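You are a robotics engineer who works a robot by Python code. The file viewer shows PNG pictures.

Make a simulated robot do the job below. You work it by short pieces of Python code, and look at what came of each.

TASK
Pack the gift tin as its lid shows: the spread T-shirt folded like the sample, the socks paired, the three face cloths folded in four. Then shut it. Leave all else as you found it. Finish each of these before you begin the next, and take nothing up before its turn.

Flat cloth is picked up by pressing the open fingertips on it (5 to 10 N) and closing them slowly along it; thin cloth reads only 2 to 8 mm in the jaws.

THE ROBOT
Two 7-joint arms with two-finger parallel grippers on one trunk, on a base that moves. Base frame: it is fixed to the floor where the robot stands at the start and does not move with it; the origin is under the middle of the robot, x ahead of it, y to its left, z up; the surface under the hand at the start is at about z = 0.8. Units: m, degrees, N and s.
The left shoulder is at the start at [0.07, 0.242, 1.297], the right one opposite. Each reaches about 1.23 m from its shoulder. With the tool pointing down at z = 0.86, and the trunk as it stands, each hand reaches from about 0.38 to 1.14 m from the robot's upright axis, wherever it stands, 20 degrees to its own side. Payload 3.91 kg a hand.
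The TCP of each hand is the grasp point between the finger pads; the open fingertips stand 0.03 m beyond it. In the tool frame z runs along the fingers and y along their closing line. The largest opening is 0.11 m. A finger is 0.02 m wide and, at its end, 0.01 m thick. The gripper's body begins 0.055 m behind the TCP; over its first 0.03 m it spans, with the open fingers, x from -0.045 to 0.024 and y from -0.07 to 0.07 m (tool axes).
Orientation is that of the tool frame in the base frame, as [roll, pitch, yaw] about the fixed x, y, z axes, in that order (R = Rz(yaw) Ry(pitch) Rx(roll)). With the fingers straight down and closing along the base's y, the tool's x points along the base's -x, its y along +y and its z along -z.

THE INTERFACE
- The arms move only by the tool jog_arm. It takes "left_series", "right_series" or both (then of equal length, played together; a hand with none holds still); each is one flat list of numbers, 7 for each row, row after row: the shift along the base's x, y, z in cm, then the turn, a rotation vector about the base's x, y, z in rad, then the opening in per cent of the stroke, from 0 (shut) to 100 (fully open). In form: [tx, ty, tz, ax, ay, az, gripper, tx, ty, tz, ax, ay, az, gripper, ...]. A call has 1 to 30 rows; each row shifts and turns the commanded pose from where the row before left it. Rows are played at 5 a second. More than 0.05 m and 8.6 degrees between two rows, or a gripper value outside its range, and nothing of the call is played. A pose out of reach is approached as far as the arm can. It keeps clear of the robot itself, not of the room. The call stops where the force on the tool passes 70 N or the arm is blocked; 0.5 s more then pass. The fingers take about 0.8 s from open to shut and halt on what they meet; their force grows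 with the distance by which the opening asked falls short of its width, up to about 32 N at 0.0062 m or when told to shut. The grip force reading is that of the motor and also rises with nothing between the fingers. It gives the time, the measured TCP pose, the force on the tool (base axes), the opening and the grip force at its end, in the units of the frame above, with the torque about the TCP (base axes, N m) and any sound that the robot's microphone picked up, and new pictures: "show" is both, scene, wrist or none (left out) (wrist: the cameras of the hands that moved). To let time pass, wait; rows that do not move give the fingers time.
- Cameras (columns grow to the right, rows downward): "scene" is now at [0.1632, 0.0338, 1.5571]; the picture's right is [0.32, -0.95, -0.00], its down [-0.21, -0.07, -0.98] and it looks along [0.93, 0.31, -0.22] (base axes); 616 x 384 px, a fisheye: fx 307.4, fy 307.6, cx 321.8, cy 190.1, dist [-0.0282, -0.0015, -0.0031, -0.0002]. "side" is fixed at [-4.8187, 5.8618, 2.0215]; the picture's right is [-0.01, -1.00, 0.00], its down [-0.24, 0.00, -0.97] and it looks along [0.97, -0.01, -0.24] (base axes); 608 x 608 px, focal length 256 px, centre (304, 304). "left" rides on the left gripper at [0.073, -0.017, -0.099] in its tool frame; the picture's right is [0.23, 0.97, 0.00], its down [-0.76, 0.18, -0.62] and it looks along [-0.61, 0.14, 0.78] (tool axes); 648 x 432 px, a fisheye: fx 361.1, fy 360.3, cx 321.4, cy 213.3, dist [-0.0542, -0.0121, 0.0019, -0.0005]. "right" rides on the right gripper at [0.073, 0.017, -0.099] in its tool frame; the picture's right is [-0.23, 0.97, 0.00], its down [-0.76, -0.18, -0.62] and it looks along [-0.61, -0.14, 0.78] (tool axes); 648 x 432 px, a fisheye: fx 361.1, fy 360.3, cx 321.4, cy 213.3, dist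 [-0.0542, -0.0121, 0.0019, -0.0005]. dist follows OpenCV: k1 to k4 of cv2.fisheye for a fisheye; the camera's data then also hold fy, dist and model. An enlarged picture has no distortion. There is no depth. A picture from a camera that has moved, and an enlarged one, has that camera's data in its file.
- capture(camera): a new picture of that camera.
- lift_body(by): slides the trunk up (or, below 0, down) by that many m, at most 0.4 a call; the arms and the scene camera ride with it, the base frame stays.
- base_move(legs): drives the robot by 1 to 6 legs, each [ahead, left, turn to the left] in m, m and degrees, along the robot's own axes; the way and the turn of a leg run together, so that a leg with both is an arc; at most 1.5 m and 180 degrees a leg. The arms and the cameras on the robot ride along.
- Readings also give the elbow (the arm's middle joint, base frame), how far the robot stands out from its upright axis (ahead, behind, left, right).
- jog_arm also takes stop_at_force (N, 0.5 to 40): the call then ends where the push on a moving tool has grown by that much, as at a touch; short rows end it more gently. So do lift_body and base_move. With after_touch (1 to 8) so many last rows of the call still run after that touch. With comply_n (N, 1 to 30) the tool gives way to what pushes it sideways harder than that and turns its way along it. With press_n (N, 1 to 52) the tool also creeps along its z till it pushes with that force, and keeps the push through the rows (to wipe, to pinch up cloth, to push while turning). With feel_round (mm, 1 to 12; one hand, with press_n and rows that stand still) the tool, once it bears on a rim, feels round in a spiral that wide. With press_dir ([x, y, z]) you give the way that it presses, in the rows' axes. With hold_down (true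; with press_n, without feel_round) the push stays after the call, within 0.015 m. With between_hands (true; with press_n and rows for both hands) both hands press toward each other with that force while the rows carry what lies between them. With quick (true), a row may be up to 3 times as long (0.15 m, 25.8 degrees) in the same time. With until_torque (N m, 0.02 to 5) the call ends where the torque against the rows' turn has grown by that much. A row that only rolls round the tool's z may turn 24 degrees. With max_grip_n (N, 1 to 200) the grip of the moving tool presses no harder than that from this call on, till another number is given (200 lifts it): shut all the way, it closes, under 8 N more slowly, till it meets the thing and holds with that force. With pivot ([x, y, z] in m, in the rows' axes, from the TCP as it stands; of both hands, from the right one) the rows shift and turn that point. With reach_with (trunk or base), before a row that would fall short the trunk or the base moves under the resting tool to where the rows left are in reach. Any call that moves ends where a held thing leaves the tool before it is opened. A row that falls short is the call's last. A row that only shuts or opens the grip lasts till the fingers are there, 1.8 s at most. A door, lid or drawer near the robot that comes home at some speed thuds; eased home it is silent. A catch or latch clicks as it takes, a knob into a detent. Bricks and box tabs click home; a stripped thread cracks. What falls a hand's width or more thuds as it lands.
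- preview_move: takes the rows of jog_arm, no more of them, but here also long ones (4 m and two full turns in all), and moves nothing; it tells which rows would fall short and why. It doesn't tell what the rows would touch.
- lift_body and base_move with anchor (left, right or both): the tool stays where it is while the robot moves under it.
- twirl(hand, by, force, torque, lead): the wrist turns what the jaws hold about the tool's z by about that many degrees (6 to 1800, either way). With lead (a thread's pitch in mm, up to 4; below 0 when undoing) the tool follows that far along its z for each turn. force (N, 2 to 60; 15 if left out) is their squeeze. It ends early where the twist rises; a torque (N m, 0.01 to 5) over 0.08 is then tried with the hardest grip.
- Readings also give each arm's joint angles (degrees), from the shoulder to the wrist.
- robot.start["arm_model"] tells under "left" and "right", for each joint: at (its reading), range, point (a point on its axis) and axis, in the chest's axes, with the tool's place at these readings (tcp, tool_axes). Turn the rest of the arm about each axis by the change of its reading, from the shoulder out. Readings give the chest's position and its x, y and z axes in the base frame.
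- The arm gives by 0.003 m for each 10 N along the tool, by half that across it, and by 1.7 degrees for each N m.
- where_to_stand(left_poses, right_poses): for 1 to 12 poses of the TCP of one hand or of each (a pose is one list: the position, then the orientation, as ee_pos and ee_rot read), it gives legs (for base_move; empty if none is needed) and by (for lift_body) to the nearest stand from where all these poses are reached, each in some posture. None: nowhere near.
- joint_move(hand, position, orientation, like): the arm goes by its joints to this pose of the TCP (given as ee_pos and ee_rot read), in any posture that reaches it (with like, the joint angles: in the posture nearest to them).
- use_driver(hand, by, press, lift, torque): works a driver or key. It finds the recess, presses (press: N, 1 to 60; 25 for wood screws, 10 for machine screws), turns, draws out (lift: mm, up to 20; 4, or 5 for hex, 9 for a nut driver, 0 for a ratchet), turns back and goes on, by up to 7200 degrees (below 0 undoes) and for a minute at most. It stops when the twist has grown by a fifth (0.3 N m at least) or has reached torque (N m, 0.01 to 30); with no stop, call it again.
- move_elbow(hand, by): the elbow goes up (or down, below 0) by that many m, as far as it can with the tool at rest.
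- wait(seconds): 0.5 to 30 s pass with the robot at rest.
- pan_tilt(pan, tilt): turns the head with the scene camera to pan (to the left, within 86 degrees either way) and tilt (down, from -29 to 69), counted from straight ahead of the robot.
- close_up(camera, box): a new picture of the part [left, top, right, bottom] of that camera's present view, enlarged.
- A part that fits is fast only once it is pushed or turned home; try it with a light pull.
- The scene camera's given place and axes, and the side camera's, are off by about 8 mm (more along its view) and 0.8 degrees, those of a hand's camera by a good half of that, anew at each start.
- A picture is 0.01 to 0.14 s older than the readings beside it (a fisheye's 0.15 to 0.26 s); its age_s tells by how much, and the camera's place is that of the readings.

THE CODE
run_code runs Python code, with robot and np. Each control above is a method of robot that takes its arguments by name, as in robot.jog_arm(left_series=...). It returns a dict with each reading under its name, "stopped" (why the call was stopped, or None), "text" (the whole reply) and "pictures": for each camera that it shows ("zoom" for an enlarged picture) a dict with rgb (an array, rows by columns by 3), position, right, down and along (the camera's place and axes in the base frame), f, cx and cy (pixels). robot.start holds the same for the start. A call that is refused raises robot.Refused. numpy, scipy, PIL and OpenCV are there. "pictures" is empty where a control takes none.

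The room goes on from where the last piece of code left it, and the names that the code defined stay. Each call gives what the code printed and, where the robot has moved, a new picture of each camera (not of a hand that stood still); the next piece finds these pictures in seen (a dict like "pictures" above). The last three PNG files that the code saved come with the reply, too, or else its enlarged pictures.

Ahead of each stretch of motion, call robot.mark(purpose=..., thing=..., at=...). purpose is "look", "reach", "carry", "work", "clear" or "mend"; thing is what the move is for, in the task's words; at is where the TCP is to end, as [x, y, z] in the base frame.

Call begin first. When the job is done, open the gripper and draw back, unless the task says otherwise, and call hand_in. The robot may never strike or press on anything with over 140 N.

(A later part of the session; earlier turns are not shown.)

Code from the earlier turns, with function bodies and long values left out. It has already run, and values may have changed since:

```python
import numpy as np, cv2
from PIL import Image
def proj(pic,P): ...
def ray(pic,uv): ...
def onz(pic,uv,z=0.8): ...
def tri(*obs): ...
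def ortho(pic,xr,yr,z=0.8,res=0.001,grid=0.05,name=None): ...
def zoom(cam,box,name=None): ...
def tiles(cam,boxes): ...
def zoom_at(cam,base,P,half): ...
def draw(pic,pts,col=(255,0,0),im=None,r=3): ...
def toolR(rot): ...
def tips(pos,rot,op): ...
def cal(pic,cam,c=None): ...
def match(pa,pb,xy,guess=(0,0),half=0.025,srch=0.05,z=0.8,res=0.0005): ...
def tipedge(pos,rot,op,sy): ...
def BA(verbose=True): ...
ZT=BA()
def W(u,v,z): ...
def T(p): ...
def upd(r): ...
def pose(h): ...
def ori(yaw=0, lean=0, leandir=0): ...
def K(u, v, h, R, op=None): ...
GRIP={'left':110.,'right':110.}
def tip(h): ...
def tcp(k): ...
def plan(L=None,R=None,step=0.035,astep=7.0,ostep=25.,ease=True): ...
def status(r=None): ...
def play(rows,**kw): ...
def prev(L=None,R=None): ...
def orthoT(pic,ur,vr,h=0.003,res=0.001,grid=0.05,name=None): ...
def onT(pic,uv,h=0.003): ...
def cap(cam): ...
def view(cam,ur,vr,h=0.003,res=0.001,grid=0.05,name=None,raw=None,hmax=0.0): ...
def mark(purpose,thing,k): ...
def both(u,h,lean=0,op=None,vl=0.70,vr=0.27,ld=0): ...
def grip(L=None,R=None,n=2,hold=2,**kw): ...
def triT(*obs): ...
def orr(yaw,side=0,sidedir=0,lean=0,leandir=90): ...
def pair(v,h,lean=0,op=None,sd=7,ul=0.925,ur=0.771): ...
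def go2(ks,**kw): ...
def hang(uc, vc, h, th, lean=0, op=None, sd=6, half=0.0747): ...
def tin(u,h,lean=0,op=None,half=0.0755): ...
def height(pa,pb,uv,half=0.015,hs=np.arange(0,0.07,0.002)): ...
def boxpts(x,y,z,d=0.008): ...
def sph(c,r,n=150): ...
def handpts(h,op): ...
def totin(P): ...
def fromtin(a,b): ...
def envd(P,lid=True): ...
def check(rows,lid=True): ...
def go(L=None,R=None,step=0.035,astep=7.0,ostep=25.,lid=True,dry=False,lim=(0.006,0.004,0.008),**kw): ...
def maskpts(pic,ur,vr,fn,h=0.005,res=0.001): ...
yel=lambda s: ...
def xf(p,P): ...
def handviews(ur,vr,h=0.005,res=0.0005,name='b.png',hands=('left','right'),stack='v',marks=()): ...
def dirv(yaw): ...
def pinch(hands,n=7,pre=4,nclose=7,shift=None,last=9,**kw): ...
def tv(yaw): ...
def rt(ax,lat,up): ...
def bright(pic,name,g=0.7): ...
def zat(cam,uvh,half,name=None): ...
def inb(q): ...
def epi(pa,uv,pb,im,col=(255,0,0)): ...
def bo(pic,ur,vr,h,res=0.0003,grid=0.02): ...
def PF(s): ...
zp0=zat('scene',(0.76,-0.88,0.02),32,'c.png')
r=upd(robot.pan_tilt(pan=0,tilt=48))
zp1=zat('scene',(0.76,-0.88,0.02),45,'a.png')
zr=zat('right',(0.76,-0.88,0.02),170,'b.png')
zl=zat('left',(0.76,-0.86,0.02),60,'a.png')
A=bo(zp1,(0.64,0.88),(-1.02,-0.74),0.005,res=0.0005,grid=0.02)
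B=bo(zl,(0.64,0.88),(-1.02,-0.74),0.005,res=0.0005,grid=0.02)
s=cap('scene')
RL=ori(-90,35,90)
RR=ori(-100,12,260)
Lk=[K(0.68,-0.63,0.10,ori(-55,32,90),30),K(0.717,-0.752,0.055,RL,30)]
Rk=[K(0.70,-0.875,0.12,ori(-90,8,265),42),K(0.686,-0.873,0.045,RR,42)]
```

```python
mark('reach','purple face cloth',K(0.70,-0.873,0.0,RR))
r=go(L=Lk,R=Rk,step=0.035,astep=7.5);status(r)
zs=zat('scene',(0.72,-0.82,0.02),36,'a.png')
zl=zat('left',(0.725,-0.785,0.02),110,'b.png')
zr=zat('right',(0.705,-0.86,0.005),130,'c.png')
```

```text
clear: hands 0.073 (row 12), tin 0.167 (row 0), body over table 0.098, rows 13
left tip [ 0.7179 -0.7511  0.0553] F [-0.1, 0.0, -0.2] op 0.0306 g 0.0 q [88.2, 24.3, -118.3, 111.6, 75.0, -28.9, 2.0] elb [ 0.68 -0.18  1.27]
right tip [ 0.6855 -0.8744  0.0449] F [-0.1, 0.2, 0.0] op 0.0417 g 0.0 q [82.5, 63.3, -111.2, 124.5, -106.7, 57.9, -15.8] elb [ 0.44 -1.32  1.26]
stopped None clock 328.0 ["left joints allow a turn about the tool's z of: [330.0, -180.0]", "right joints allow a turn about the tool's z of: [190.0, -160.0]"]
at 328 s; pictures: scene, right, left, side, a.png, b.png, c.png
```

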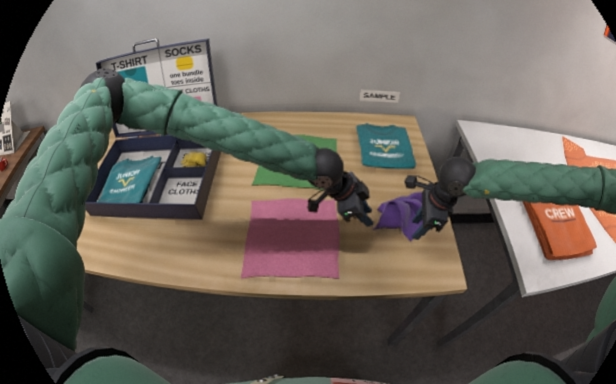

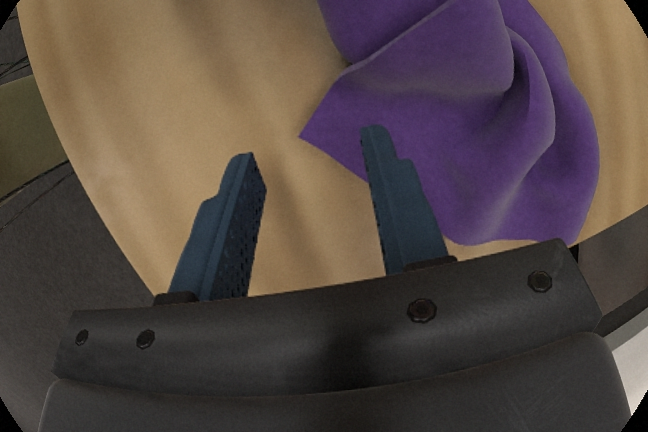

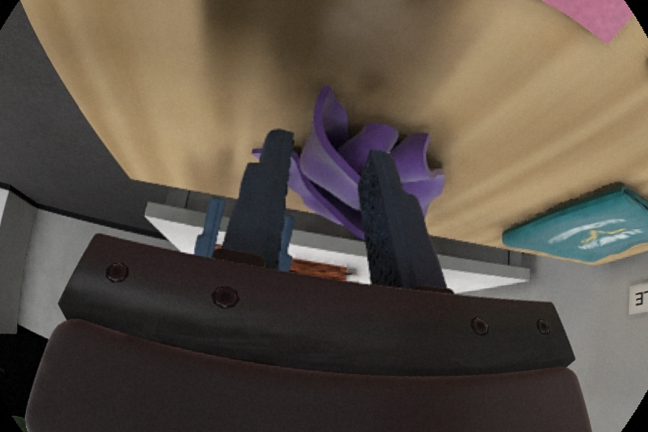

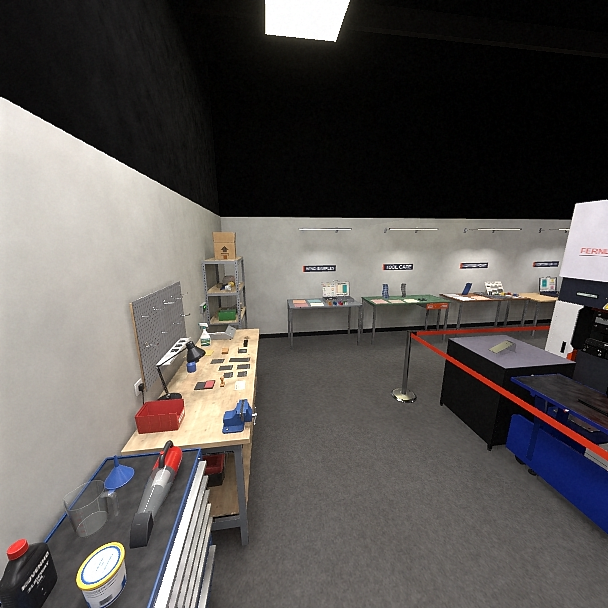

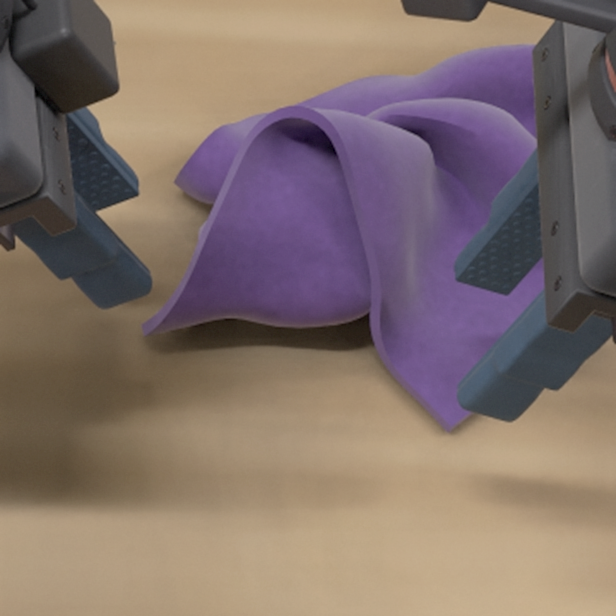

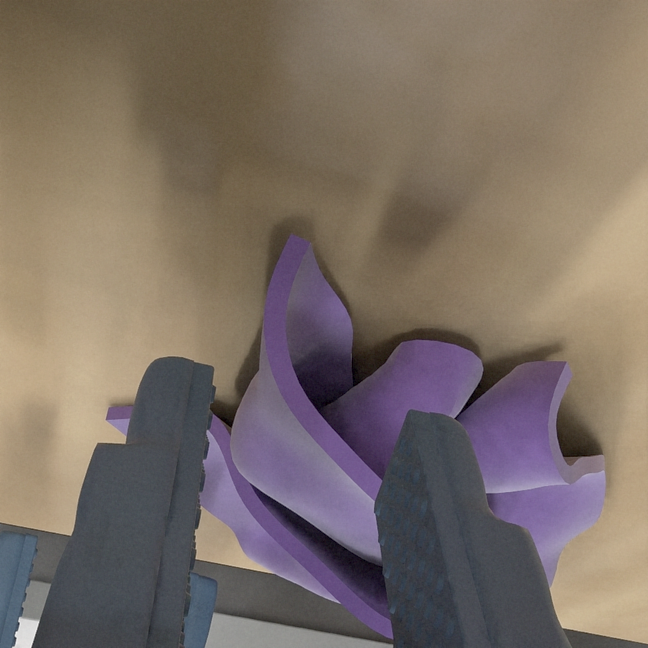

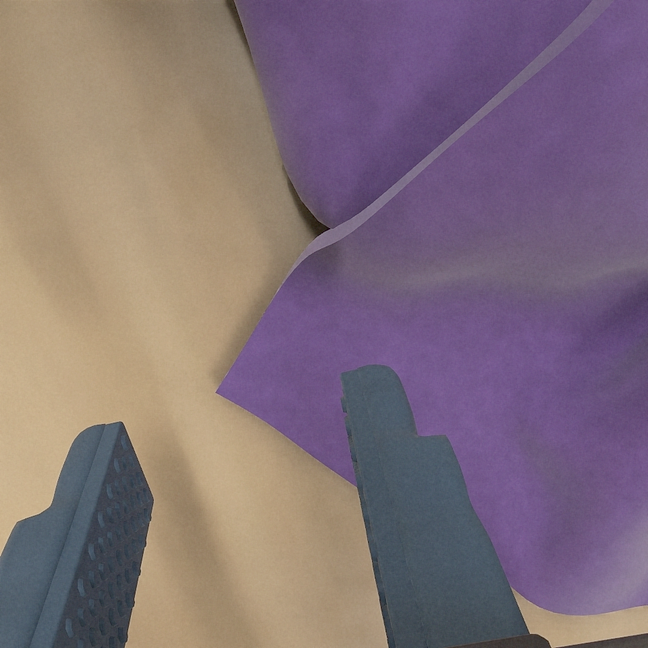

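```python
def match(pa,qs,pb,poly):
    poly=np.array(poly,float);t=np.linspace(0,len(poly)-1,200)
    P=np.c_[np.interp(t,range(len(poly)),poly[:,0]),np.interp(t,range(len(poly)),poly[:,1])]
    for q in qs:
        o=[triT((pa,q),(pb,tuple(p))) for p in P];i=int(np.argmin([x[1].sum() for x in o]));print(q,P[i].round(),o[i])
print('B',triT((zs,(145,332)),(zl,(298,238))))
match(zs,[(165,312),(182,288),(205,243),(228,185)],zl,[(298,238),(283,275),(274,330),(281,375),(305,415),(340,452),(378,488)])
print('lower edge');match(zs,[(190,326),(225,319)],zl,[(308,243),(322,278),(345,305),(353,335),(352,385)])
print('A',triT((zs,(450,430)),(zr,(216,392))),onT(zr,(216,392),0.003))
A=bo(zr,(0.66,0.76),(-0.93,-0.82),0.003,res=0.0002,grid=0.01);Image.fromarray(A).save('a.png')
```

```text
B (array([ 0.7154, -0.7674,  0.0037]), array([0.0007, 0.0007]))
(165, 312) [275. 323.] (array([ 0.7137, -0.7722,  0.0202]), array([0., 0.]))
(182, 288) [284. 380.] (array([ 0.7179, -0.7773,  0.0294]), array([0., 0.]))
(205, 243) [335. 447.] (array([ 0.7319, -0.7859,  0.0373]), array([0.0001, 0.0001]))
(228, 185) [378. 488.] (array([ 0.7479, -0.7948,  0.0435]), array([0.0045, 0.0045]))
lower edge
(190, 326) [322. 277.] (array([ 0.7236, -0.786 , -0.0029]), array([0., 0.]))
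(225, 319) [340. 299.] (array([ 0.731 , -0.8009, -0.0089]), array([0., 0.]))
A (array([ 0.6762, -0.8709,  0.0048]), array([0.0002, 0.0002])) [[ 0.67588151 -0.87106152  0.003     ]]
at 328 s; pictures: a.png
```

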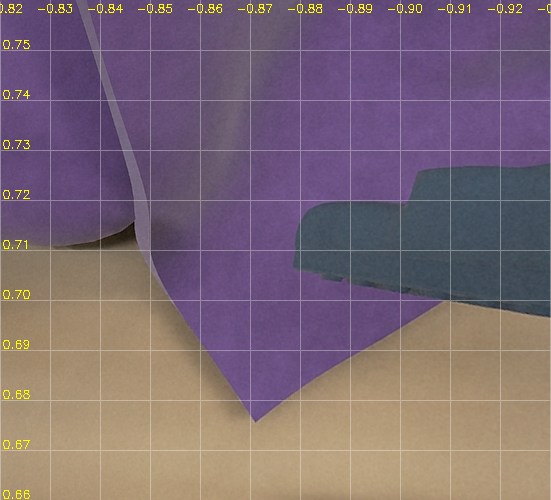

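```python
RL=ori(-96,43,84);RR=orr(-102,10,258,3,168)
GRIP['right']=41.7;GRIP['left']=30.6
Lk=[K(0.7175,-0.768,0.028,RL,27),K(0.7195,-0.787,0.0095,RL,27)]
Rk=[K(0.682,-0.873,0.025,RR),K(0.6815,-0.873,0.009,RR)]
r=go(L=Lk,R=Rk,step=0.015)
d=W(np.cos(np.radians(-12)),np.sin(np.radians(-12)),0)
r=pinch(['right'],n=7,shift=d*0.018,max_grip_n=25,press_dir=[0,0,-1])
r=grip(L=0,n=3,hold=2,max_grip_n=25);status(r)
zs=zat('scene',(0.72,-0.82,0.02),36,'a.png')
zl=zat('left',(0.725,-0.785,0.02),130,'b.png')
zr=zat('right',(0.705,-0.87,0.005),130,'c.png')
```

```text
clear: hands 0.059 (row 5), tin 0.312 (row 0), body over table 0.032, rows 6
left tip [ 0.7189 -0.7876  0.0089] F [-0.1, 0.2, 0.0] op 0.0276 g 0.1 q [82.5, 22.2, -117.6, 105.0, 88.5, -20.3, -20.0] elb [ 0.68 -0.2   1.21]
right tip [ 0.6987 -0.8762  0.0026] F [-2.1, 0.2, 7.7] op 0.0032 g 31.5 q [79.4, 61.3, -111.3, 122.3, -113.6, 56.8, -10.9] elb [ 0.46 -1.31  1.23]
stopped None clock 333.0 ["right joints allow a turn about the tool's z of: [190.0, -170.0]"]
left tip [ 0.7191 -0.7868  0.009 ] F [0.1, 0.1, 0.0] op 0.0029 g 32.4 q [82.4, 22.3, -117.5, 105.0, 89.2, -20.6, -20.7] elb [ 0.68 -0.2   1.21]
right tip [ 0.6989 -0.8763  0.0026] F [-2.1, -0.2, 7.4] op 0.0032 g 32.2 q [79.4, 61.3, -111.3, 122.2, -113.6, 56.8, -10.9] elb [ 0.46 -1.31  1.23]
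stopped None clock 334.8 ["left joints allow a turn about the tool's z of: [150.0, -250.0]"]
at 335 s; pictures: scene, right, left, side, a.png, b.png, c.png
```

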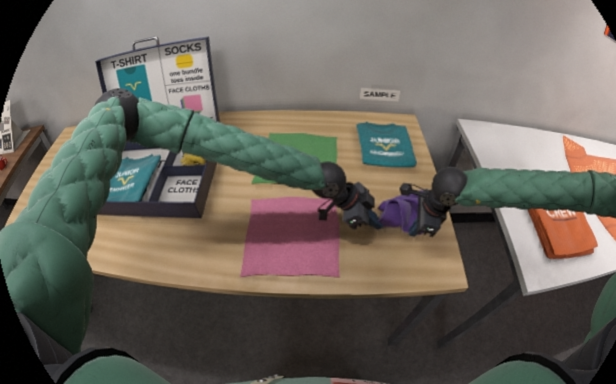

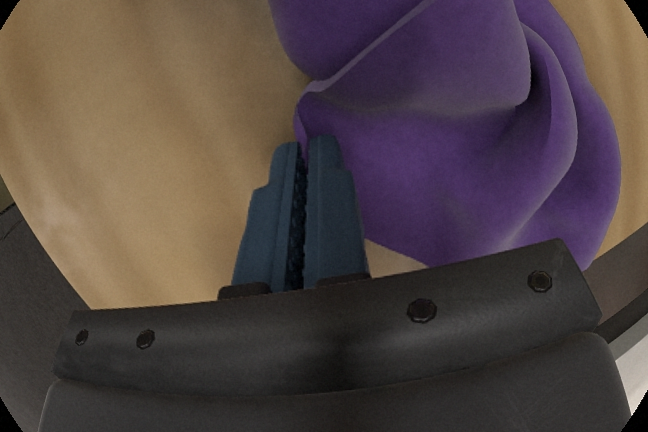

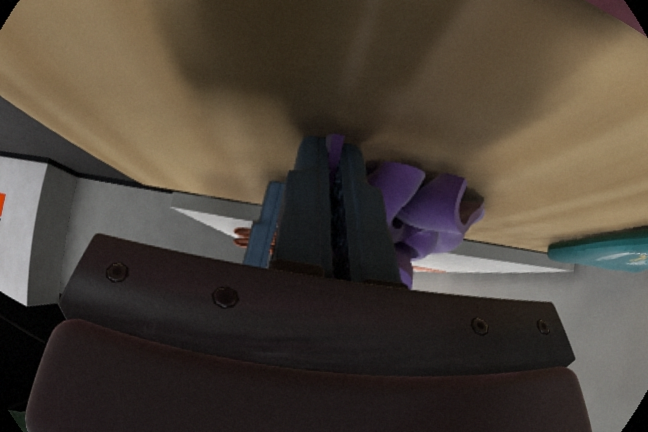

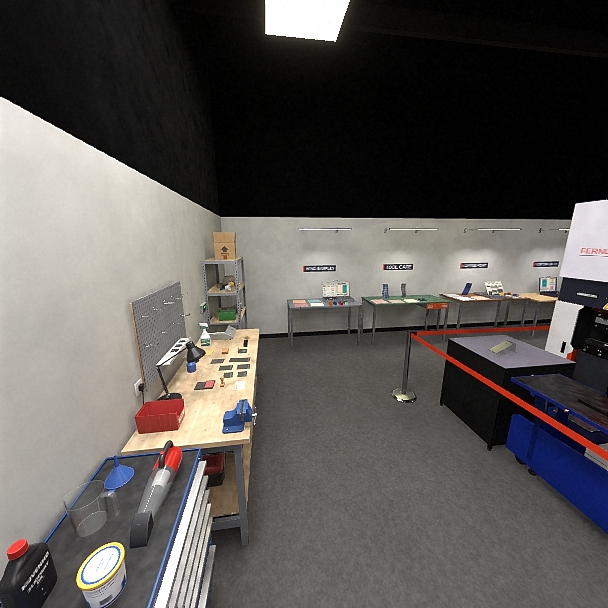

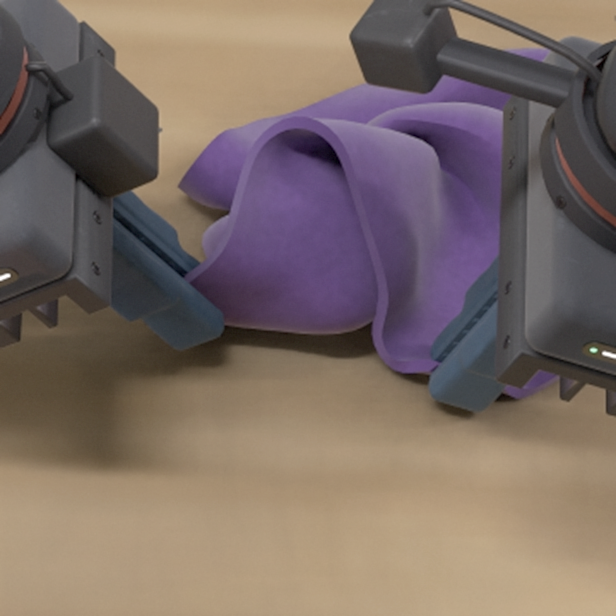

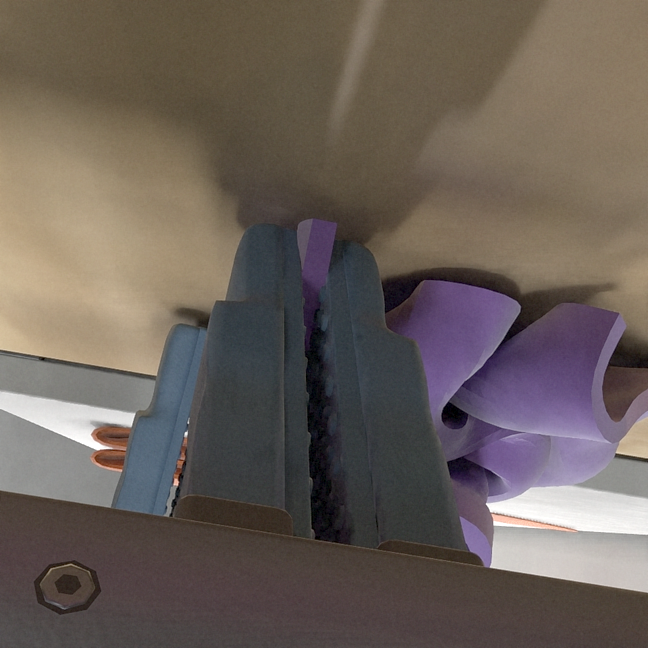

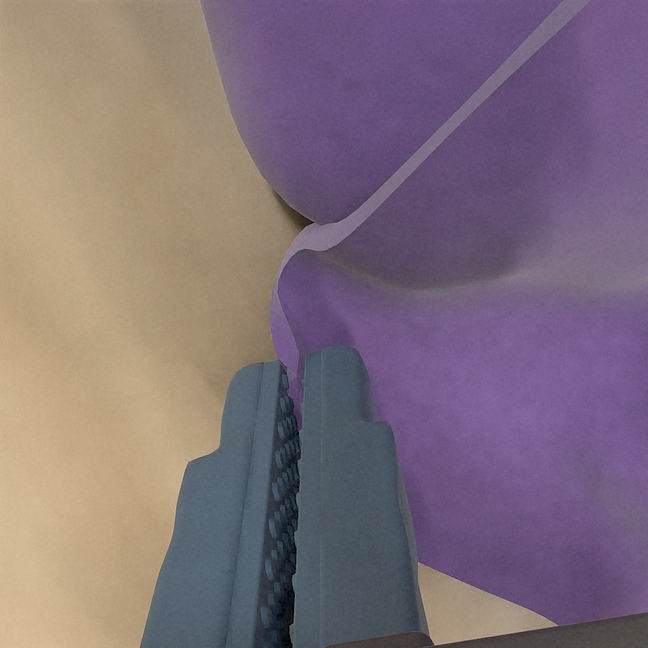

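```python
Lk=[K(0.73,-0.775,0.06,ori(-93,30,87)),K(0.77,-0.752,0.17,ori(-90,8,90)),K(0.82,-0.742,0.29,ori(-90,10,270))]
Rk=[K(0.72,-0.890,0.06,ori(-97,14,263)),K(0.77,-0.932,0.17,ori(-90,22,270)),K(0.82,-0.947,0.29,ori(-90,30,270))]
go(L=Lk,R=Rk,dry=True);prev(Lk,Rk)
mark('work','purple face cloth',Rk[-1])
r=go(L=Lk,R=Rk,step=0.03,astep=6);status(r)
zs=zat('scene',(0.82,-0.845,0.15),75,'a.png')
```

```text
clear: hands 0.060 (row 0), tin 0.333 (row 0), body over table 0.051, rows 11
every row is in reach
clear: hands 0.059 (row 0), tin 0.333 (row 0), body over table 0.048, rows 13
left tip [ 0.8195 -0.7429  0.2904] F [-0.2, -0.3, -0.6] op 0.0029 g 32.0 q [114.3, 7.6, -116.8, 95.8, 111.1, -75.8, -12.1] elb [ 0.67 -0.33  1.5 ]
right tip [ 0.8207 -0.9466  0.287 ] F [-0.1, 0.2, -0.4] op 0.0029 g 31.8 q [94.5, 68.7, -96.4, 109.1, -65.4, 68.6, -54.9] elb [ 0.41 -1.35  1.31]
stopped None clock 337.9 ["left joints allow a turn about the tool's z of: [160.0, -200.0]", "right joints allow a turn about the tool's z of: [230.0, -120.0]"]
at 338 s; pictures: scene, right, left, side, a.png
```

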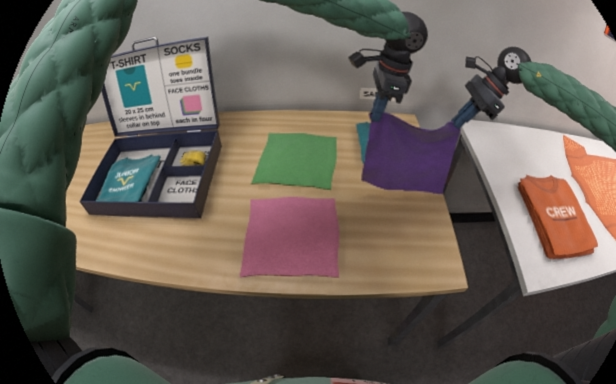

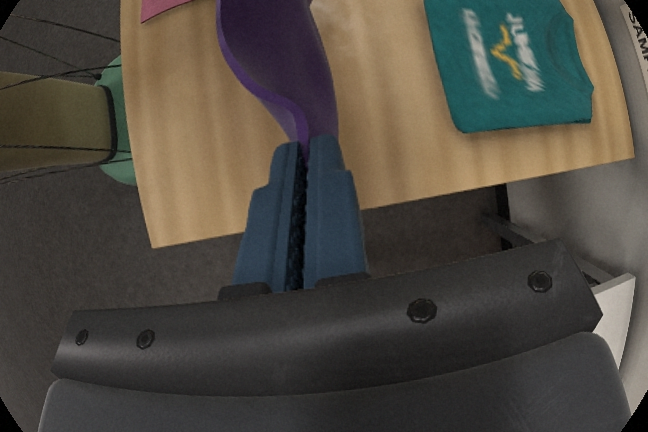

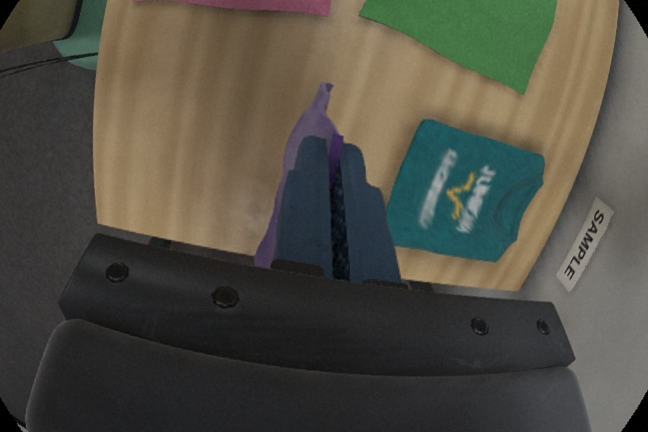

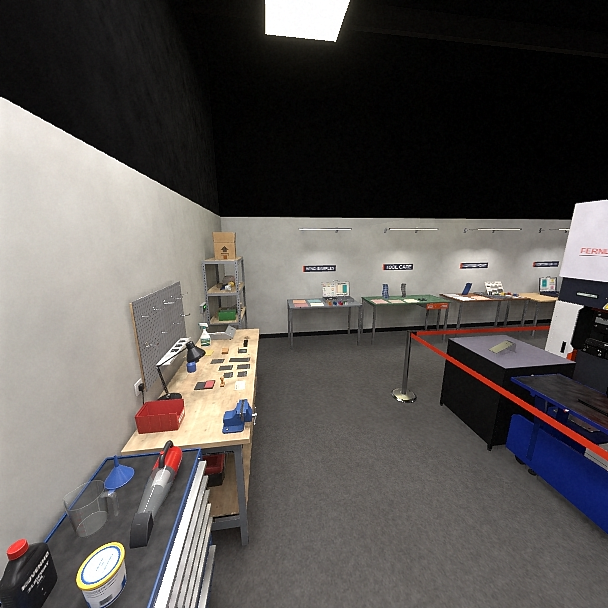

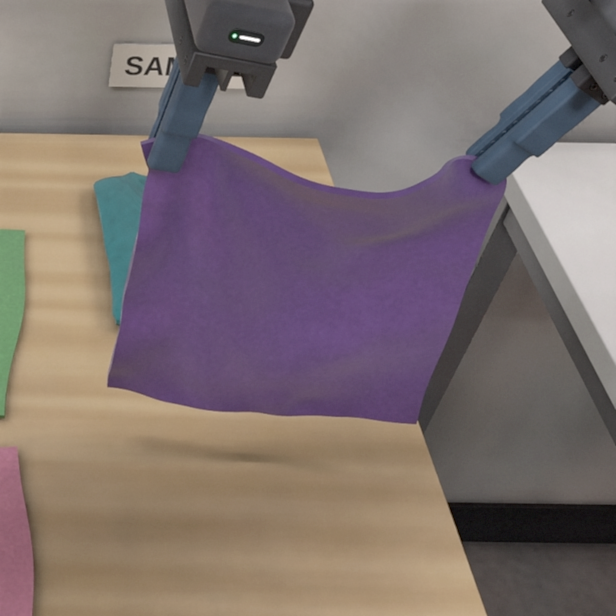

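```python
def onU(pic,uv,u):
    p0=onT(pic,uv,0.0)[0];p1=onT(pic,uv,0.2)[0];t=(u-p0[0])/(p1[0]-p0[0]);return (p0+t*(p1-p0)).round(4)
for q in [(108,385),(417,422),(142,143),(205,137),(470,156),(503,185)]: print(q,onU(zs,q,0.82))
pl=cap('left');pr=cap('right')
print(triT((zs,(108,385)),(pl,(327,85))))
zl=zat('left',(0.82,-0.745,0.28),110,'b.png')
zr=zat('right',(0.82,-0.93,0.28),110,'c.png')
zs2=zat('scene',(0.82,-0.845,0.28),55,'a.png')
```

```text
(108, 385) [ 0.82   -0.7317  0.0826]
(417, 422) [ 0.82   -0.9857  0.0452]
(142, 143) [ 0.82   -0.7281  0.3042]
(205, 137) [ 0.82   -0.7666  0.3094]
(470, 156) [ 0.82   -0.9356  0.2991]
(503, 185) [ 0.82   -0.9649  0.2776]
(array([ 0.8309, -0.7363,  0.0711]), array([0.0024, 0.0024]))
at 341 s; pictures: b.png, c.png, a.png
```

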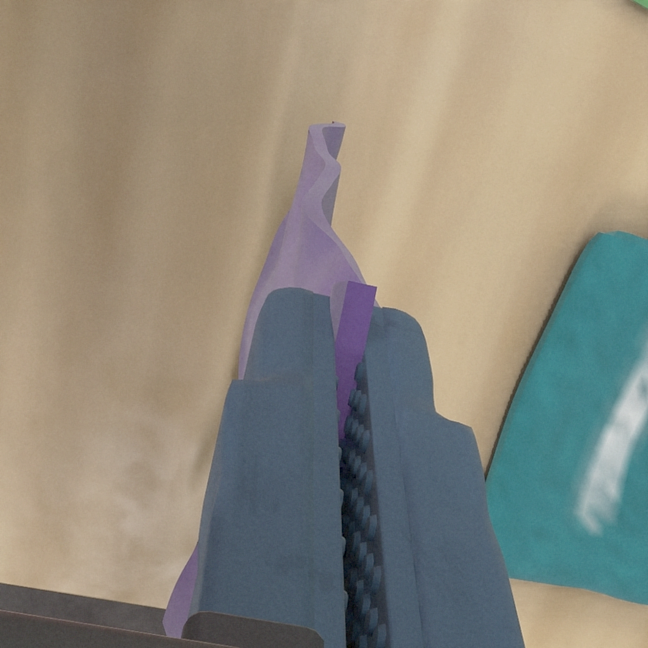

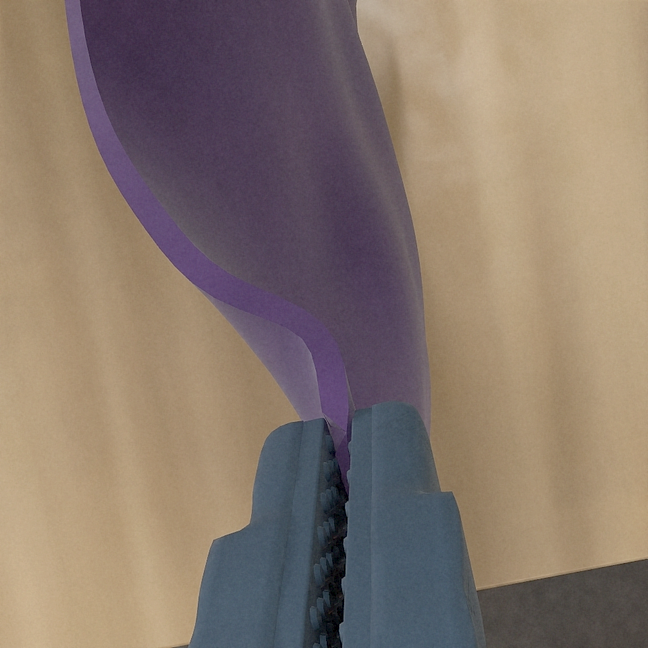

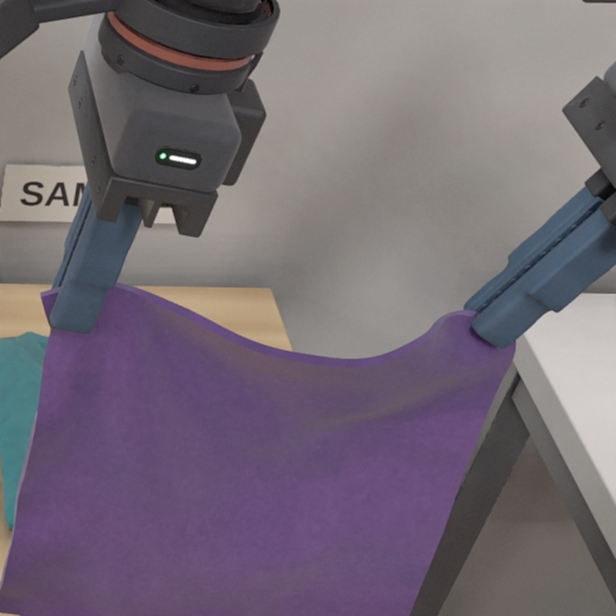

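```python
def pr_(u,h,ln,vl=-0.718,vr=-0.939,dl=-0.006,ul=0.0,op=None,sl=8,sr=28):
    return (K(u+ul,vl,h+dl,orr(-90,sl,270,ln,0),op),K(u,vr,h,orr(-90,sr,270,ln,0),op))
ks=[pr_(0.80,0.252,-3),pr_(0.745,0.195,-10),pr_(0.680,0.128,-8)]
go2(ks,dry=True);prev([k[0] for k in ks],[k[1] for k in ks])
mark('work','purple face cloth',ks[-1][1])
r=go2(ks,step=0.018,astep=5);status(r)
zs=zat('scene',(0.74,-0.83,0.06),70,'a.png')
handviews((0.62,0.90),(-1.02,-0.66),h=0.003,res=0.0006,name='b.png',stack='h')
```

```text
clear: hands 0.109 (row 0), tin 0.416 (row 7), body over table 0.177, rows 8
every row is in reach
clear: hands 0.105 (row 0), tin 0.416 (row 14), body over table 0.177, rows 15
left tip [ 0.6803 -0.7173  0.1219] F [-0.2, -1.6, -0.3] op 0.0029 g 31.7 q [109.9, 4.6, -126.8, 115.7, 87.8, -60.3, 17.3] elb [ 0.69 -0.36  1.46]
right tip [ 0.6802 -0.9387  0.1281] F [0.1, 1.5, -0.6] op 0.003 g 32.1 q [84.2, 79.3, -105.2, 127.3, -88.8, 48.2, -49.4] elb [ 0.31 -1.38  1.27]
stopped None clock 345.5 ["left joints allow a turn about the tool's z of: [180.0, -150.0]", "right joints allow a turn about the tool's z of: [220.0, -120.0]"]
at 346 s; pictures: scene, right, left, side, a.png, b.png
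```

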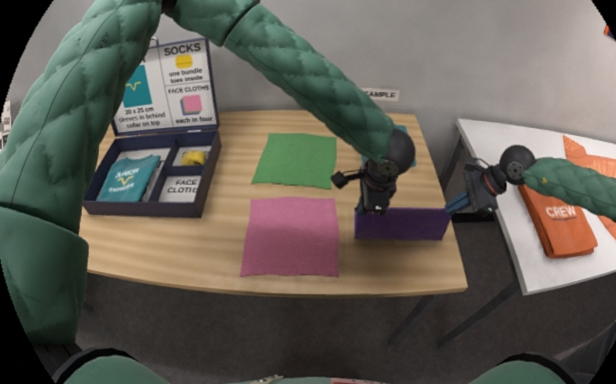

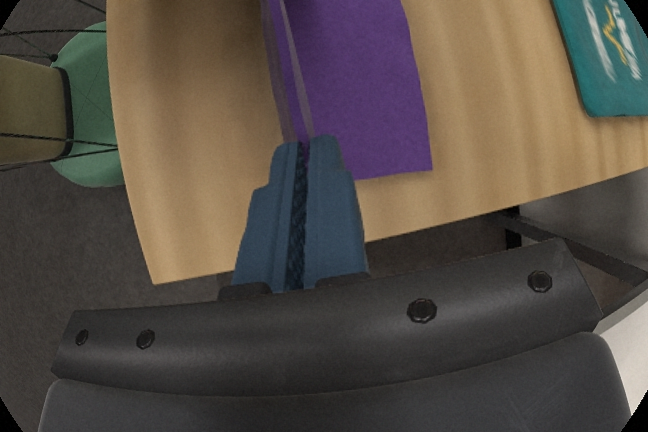

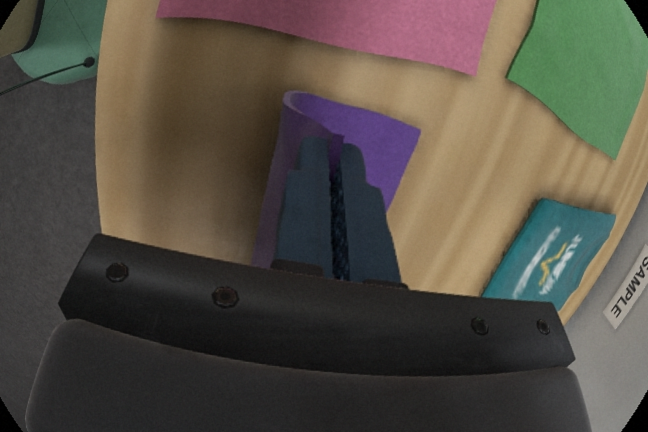

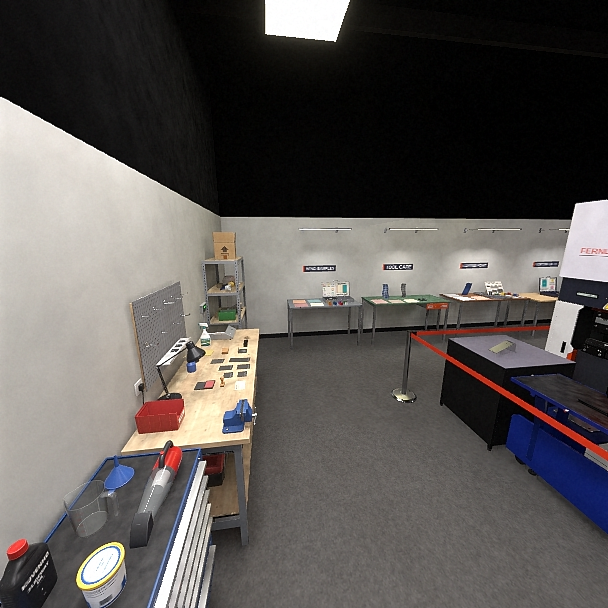

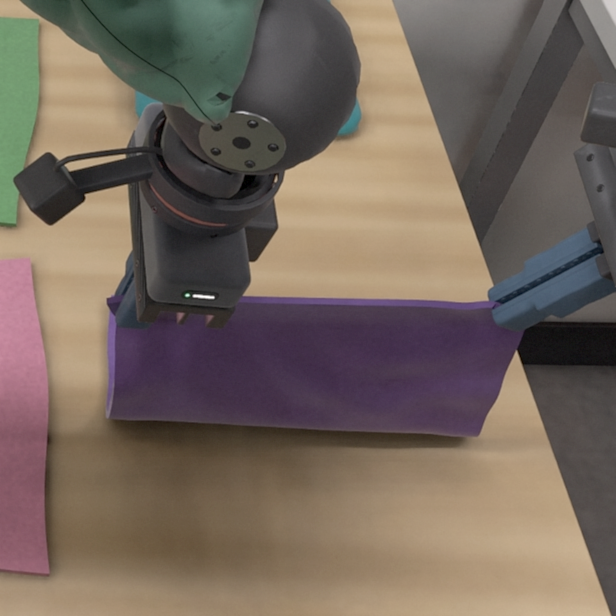

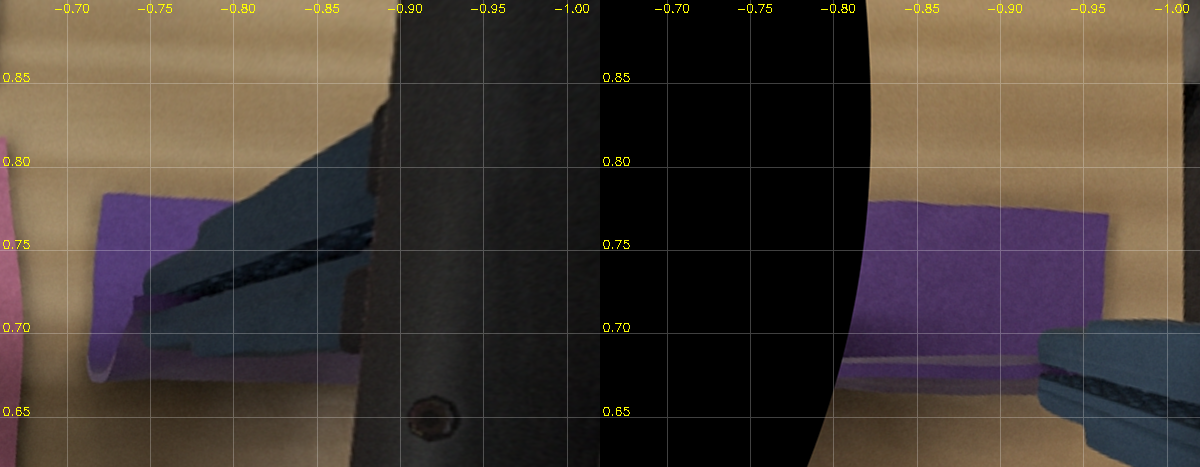

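```python
ks=[pr_(0.712,0.108,8,-0.726,-0.943,ul=0.005),pr_(0.745,0.065,24,-0.733,-0.947,ul=0.010,dl=-0.003,sr=24),pr_(0.758,0.022,35,-0.736,-0.949,ul=0.012,dl=-0.003,sr=22,sl=5)]
go2(ks,dry=True);prev([k[0] for k in ks],[k[1] for k in ks])
mark('work','purple face cloth',ks[-1][1])
r=go2(ks,step=0.016,astep=5);status(r)
zs=zat('scene',(0.73,-0.84,0.01),62,'a.png')
zl=zat('left',(0.765,-0.73,0.01),110,'b.png')
zr=zat('right',(0.755,-0.95,0.01),110,'c.png')
```

```text
clear: hands 0.103 (row 4), tin 0.380 (row 7), body over table 0.040, rows 8
every row is in reach
clear: hands 0.102 (row 7), tin 0.380 (row 11), body over table 0.040, rows 12
left tip [ 0.769  -0.7359  0.0186] F [-0.1, -0.2, -0.3] op 0.0029 g 32.6 q [86.7, 6.1, -118.4, 78.1, 123.5, -79.7, -30.0] elb [ 0.71 -0.35  1.25]
right tip [ 0.7577 -0.9495  0.0225] F [-0.5, 0.3, -0.3] op 0.0029 g 32.0 q [79.6, 55.9, -108.1, 92.8, -58.6, 79.3, -56.2] elb [ 0.5  -1.28  1.23]
stopped None clock 348.6 ["left joints allow a turn about the tool's z of: [140.0, -220.0]", "right joints allow a turn about the tool's z of: [240.0, -120.0]"]
at 349 s; pictures: scene, right, left, side, a.png, b.png, c.png
```

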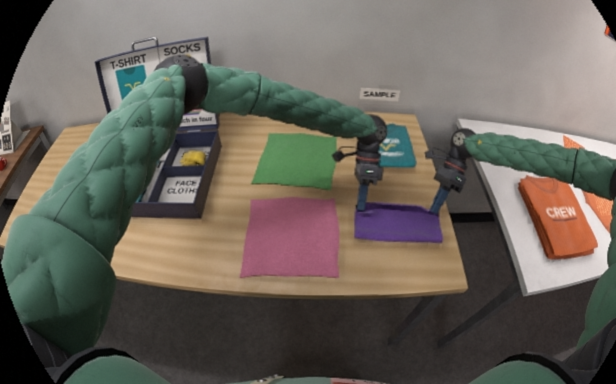

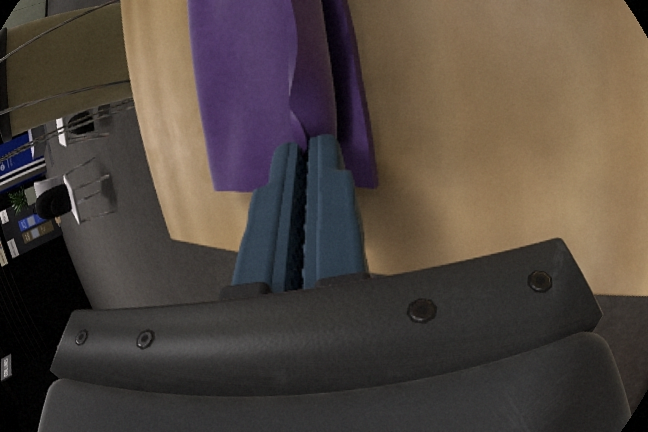

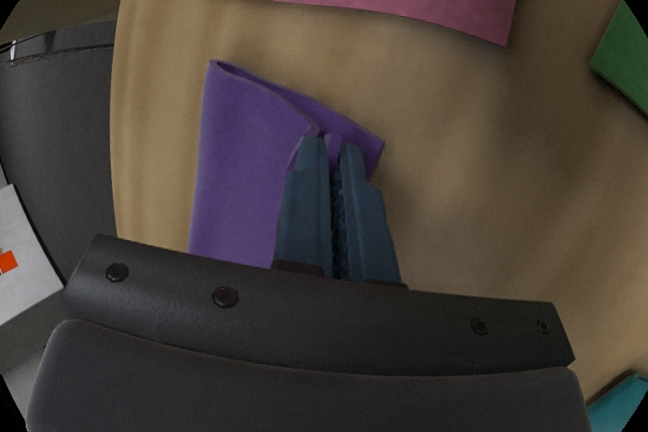

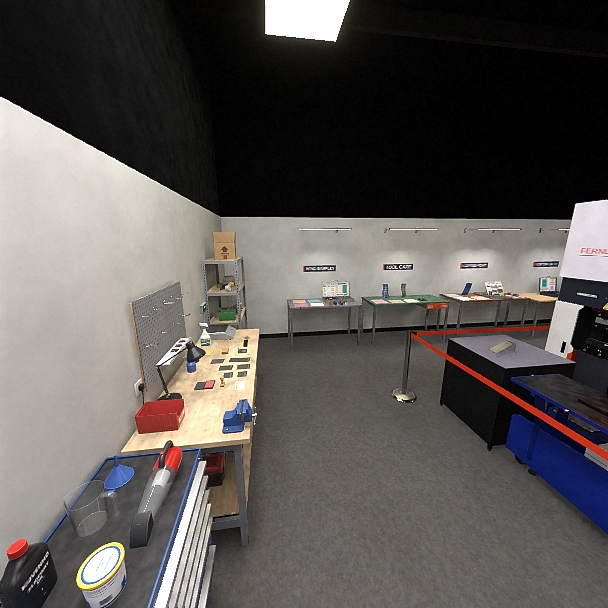

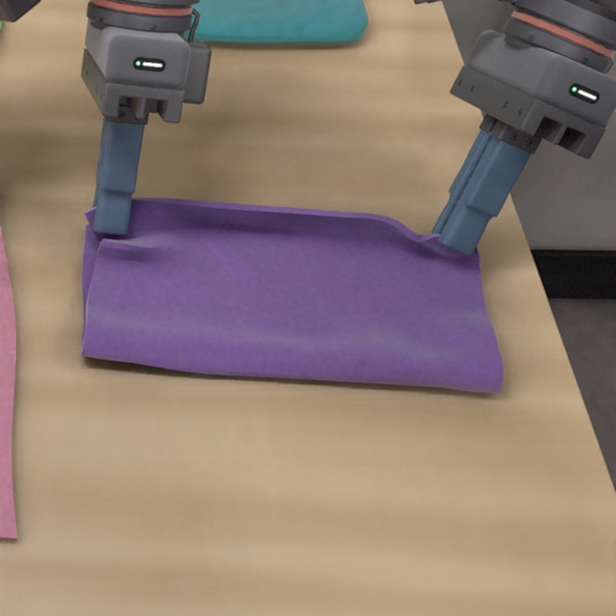

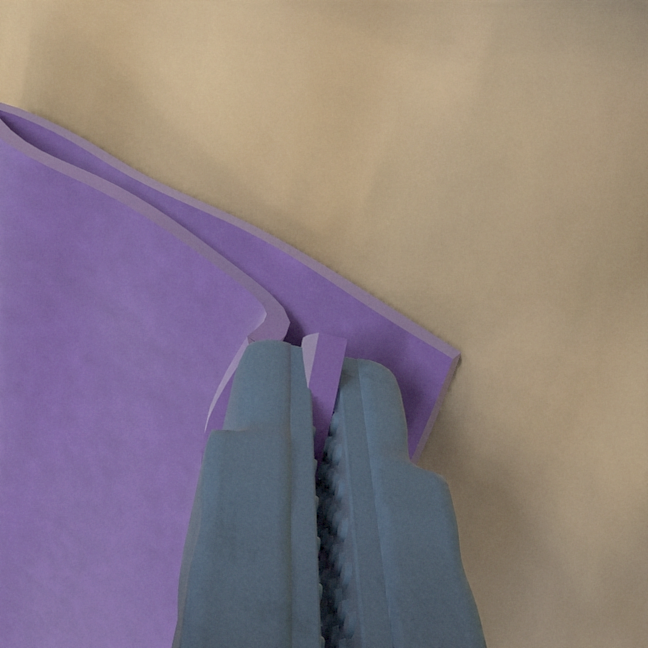

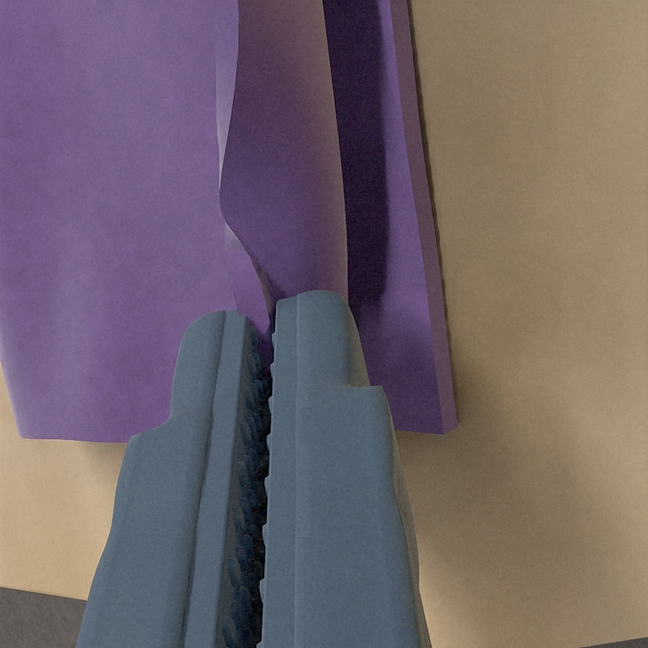

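```python
pl=cap('left');pr=cap('right')
print('L corner',onT(zl,(458,356),0.003),'L fold',triT((zs,(84,354)),(pl,(213,62))),onT(pl,(211,62),0.008))
print('R corner',onT(zr,(447,433),0.003),'R fold',triT((zs,(501,389)),(zr,(20,435))),onT(zr,(20,435),0.008))
s=cap('scene')
for nm,ur,vr,fn in (('pink',(0.5,0.85),(-0.70,-0.38),lambda h:((h[...,0]>155)|(h[...,0]<3))&(h[...,1]>60)),('green',(0.84,1.16),(-0.72,-0.38),lambda h:(h[...,0]>40)&(h[...,0]<70)&(h[...,1]>60))):
    z=view('scene',ur,vr,h=0.003,res=0.0006,grid=0.05,name='a.png' if nm=='pink' else 'b.png')
```

```text
L corner [[ 0.78563486 -0.72208171  0.003     ]] L fold (array([ 0.6832, -0.7143,  0.0104]), array([0.0003, 0.0003])) [[ 0.67883267 -0.71515988  0.008     ]]
R corner [[ 0.77164229 -0.96664226  0.003     ]] R fold (array([ 0.6623, -0.9601,  0.0127]), array([0.0011, 0.0011])) [[ 0.65348078 -0.96240024  0.008     ]]
at 349 s; pictures: a.png, b.png
```

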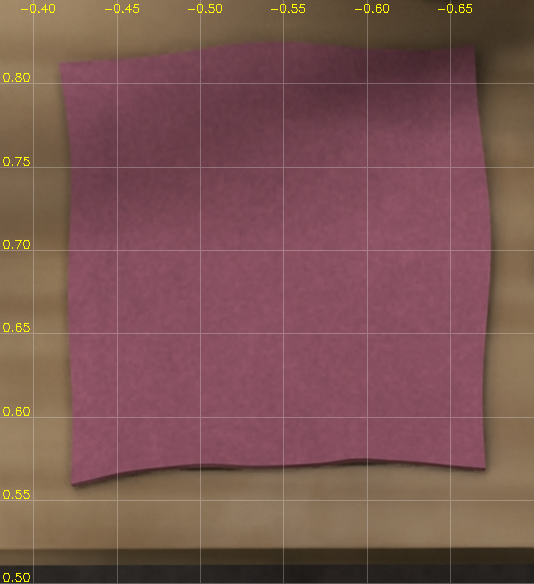

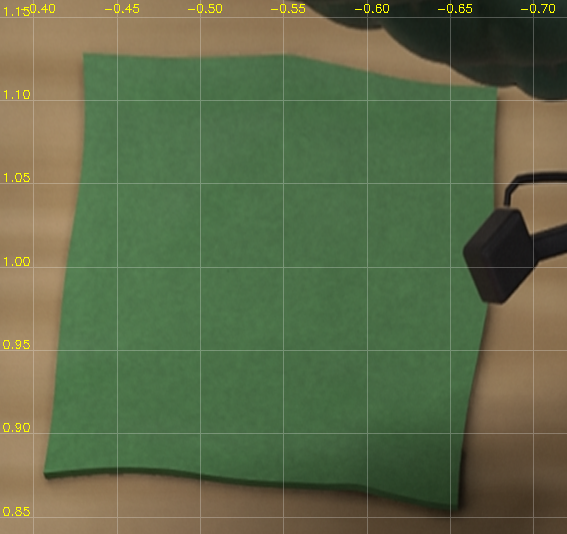

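```python
ks=[pr_(0.757,0.017,35,-0.736,-0.949,ul=0.009,dl=-0.002,sr=22,sl=5,op=18)]
mark('clear','purple face cloth',K(0.80,-1.04,0.14,ori(-90,15,270)))
r=go2(ks,step=0.01,ostep=6)
Lk=[K(0.787,-0.737,0.05,orr(-88,4,270,30,0),26),K(0.77,-0.77,0.10,orr(-50,0,270,14,0),40),K(0.728,-0.8425,0.075,ori(-4,0,0),54)]
Rk=[K(0.778,-0.96,0.052,orr(-90,22,270,30,0),26),K(0.79,-1.02,0.11,orr(-90,18,270,12,0),34),K(0.78,-1.07,0.14,ori(-90,12,270),42)]
go(L=Lk,R=Rk,dry=True);prev(Lk,Rk)
mark('reach','purple face cloth',K(0.728,-0.8425,0.003,ori(-4,0,0)))
r=go(L=Lk,R=Rk,step=0.03,astep=7.5);status(r)
zs=view('scene',(0.62,0.85),(-1.0,-0.68),h=0.007,res=0.0005,grid=0.02,name='a.png')
handviews((0.62,0.85),(-1.0,-0.68),h=0.007,res=0.0005,name='b.png',hands=('left',))
```

```text
clear: hands 0.108 (row 0), tin 0.379 (row 4), body over table 0.035, rows 5
clear: hands 0.114 (row 0), tin 0.382 (row 0), body over table 0.055, rows 16
every row is in reach
clear: hands 0.114 (row 0), tin 0.381 (row 0), body over table 0.052, rows 15
left tip [ 0.7282 -0.843   0.075 ] F [-0.2, 0.1, -0.1] op 0.0549 g 0.0 q [105.5, -5.1, -128.1, 97.4, 103.5, -49.8, 87.9] elb [ 0.69 -0.45  1.42]
right tip [ 0.7797 -1.0703  0.1394] F [0.1, 0.1, -0.3] op 0.0414 g 0.1 q [90.5, 74.1, -105.2, 109.6, -85.0, 68.9, -56.7] elb [ 0.36 -1.37  1.29]
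stopped None clock 354.0 ["left joints allow a turn about the tool's z of: [260.0, -90.0]", "right joints allow a turn about the tool's z of: [230.0, -110.0]"]
at 354 s; pictures: scene, right, left, side, a.png, b.png
```

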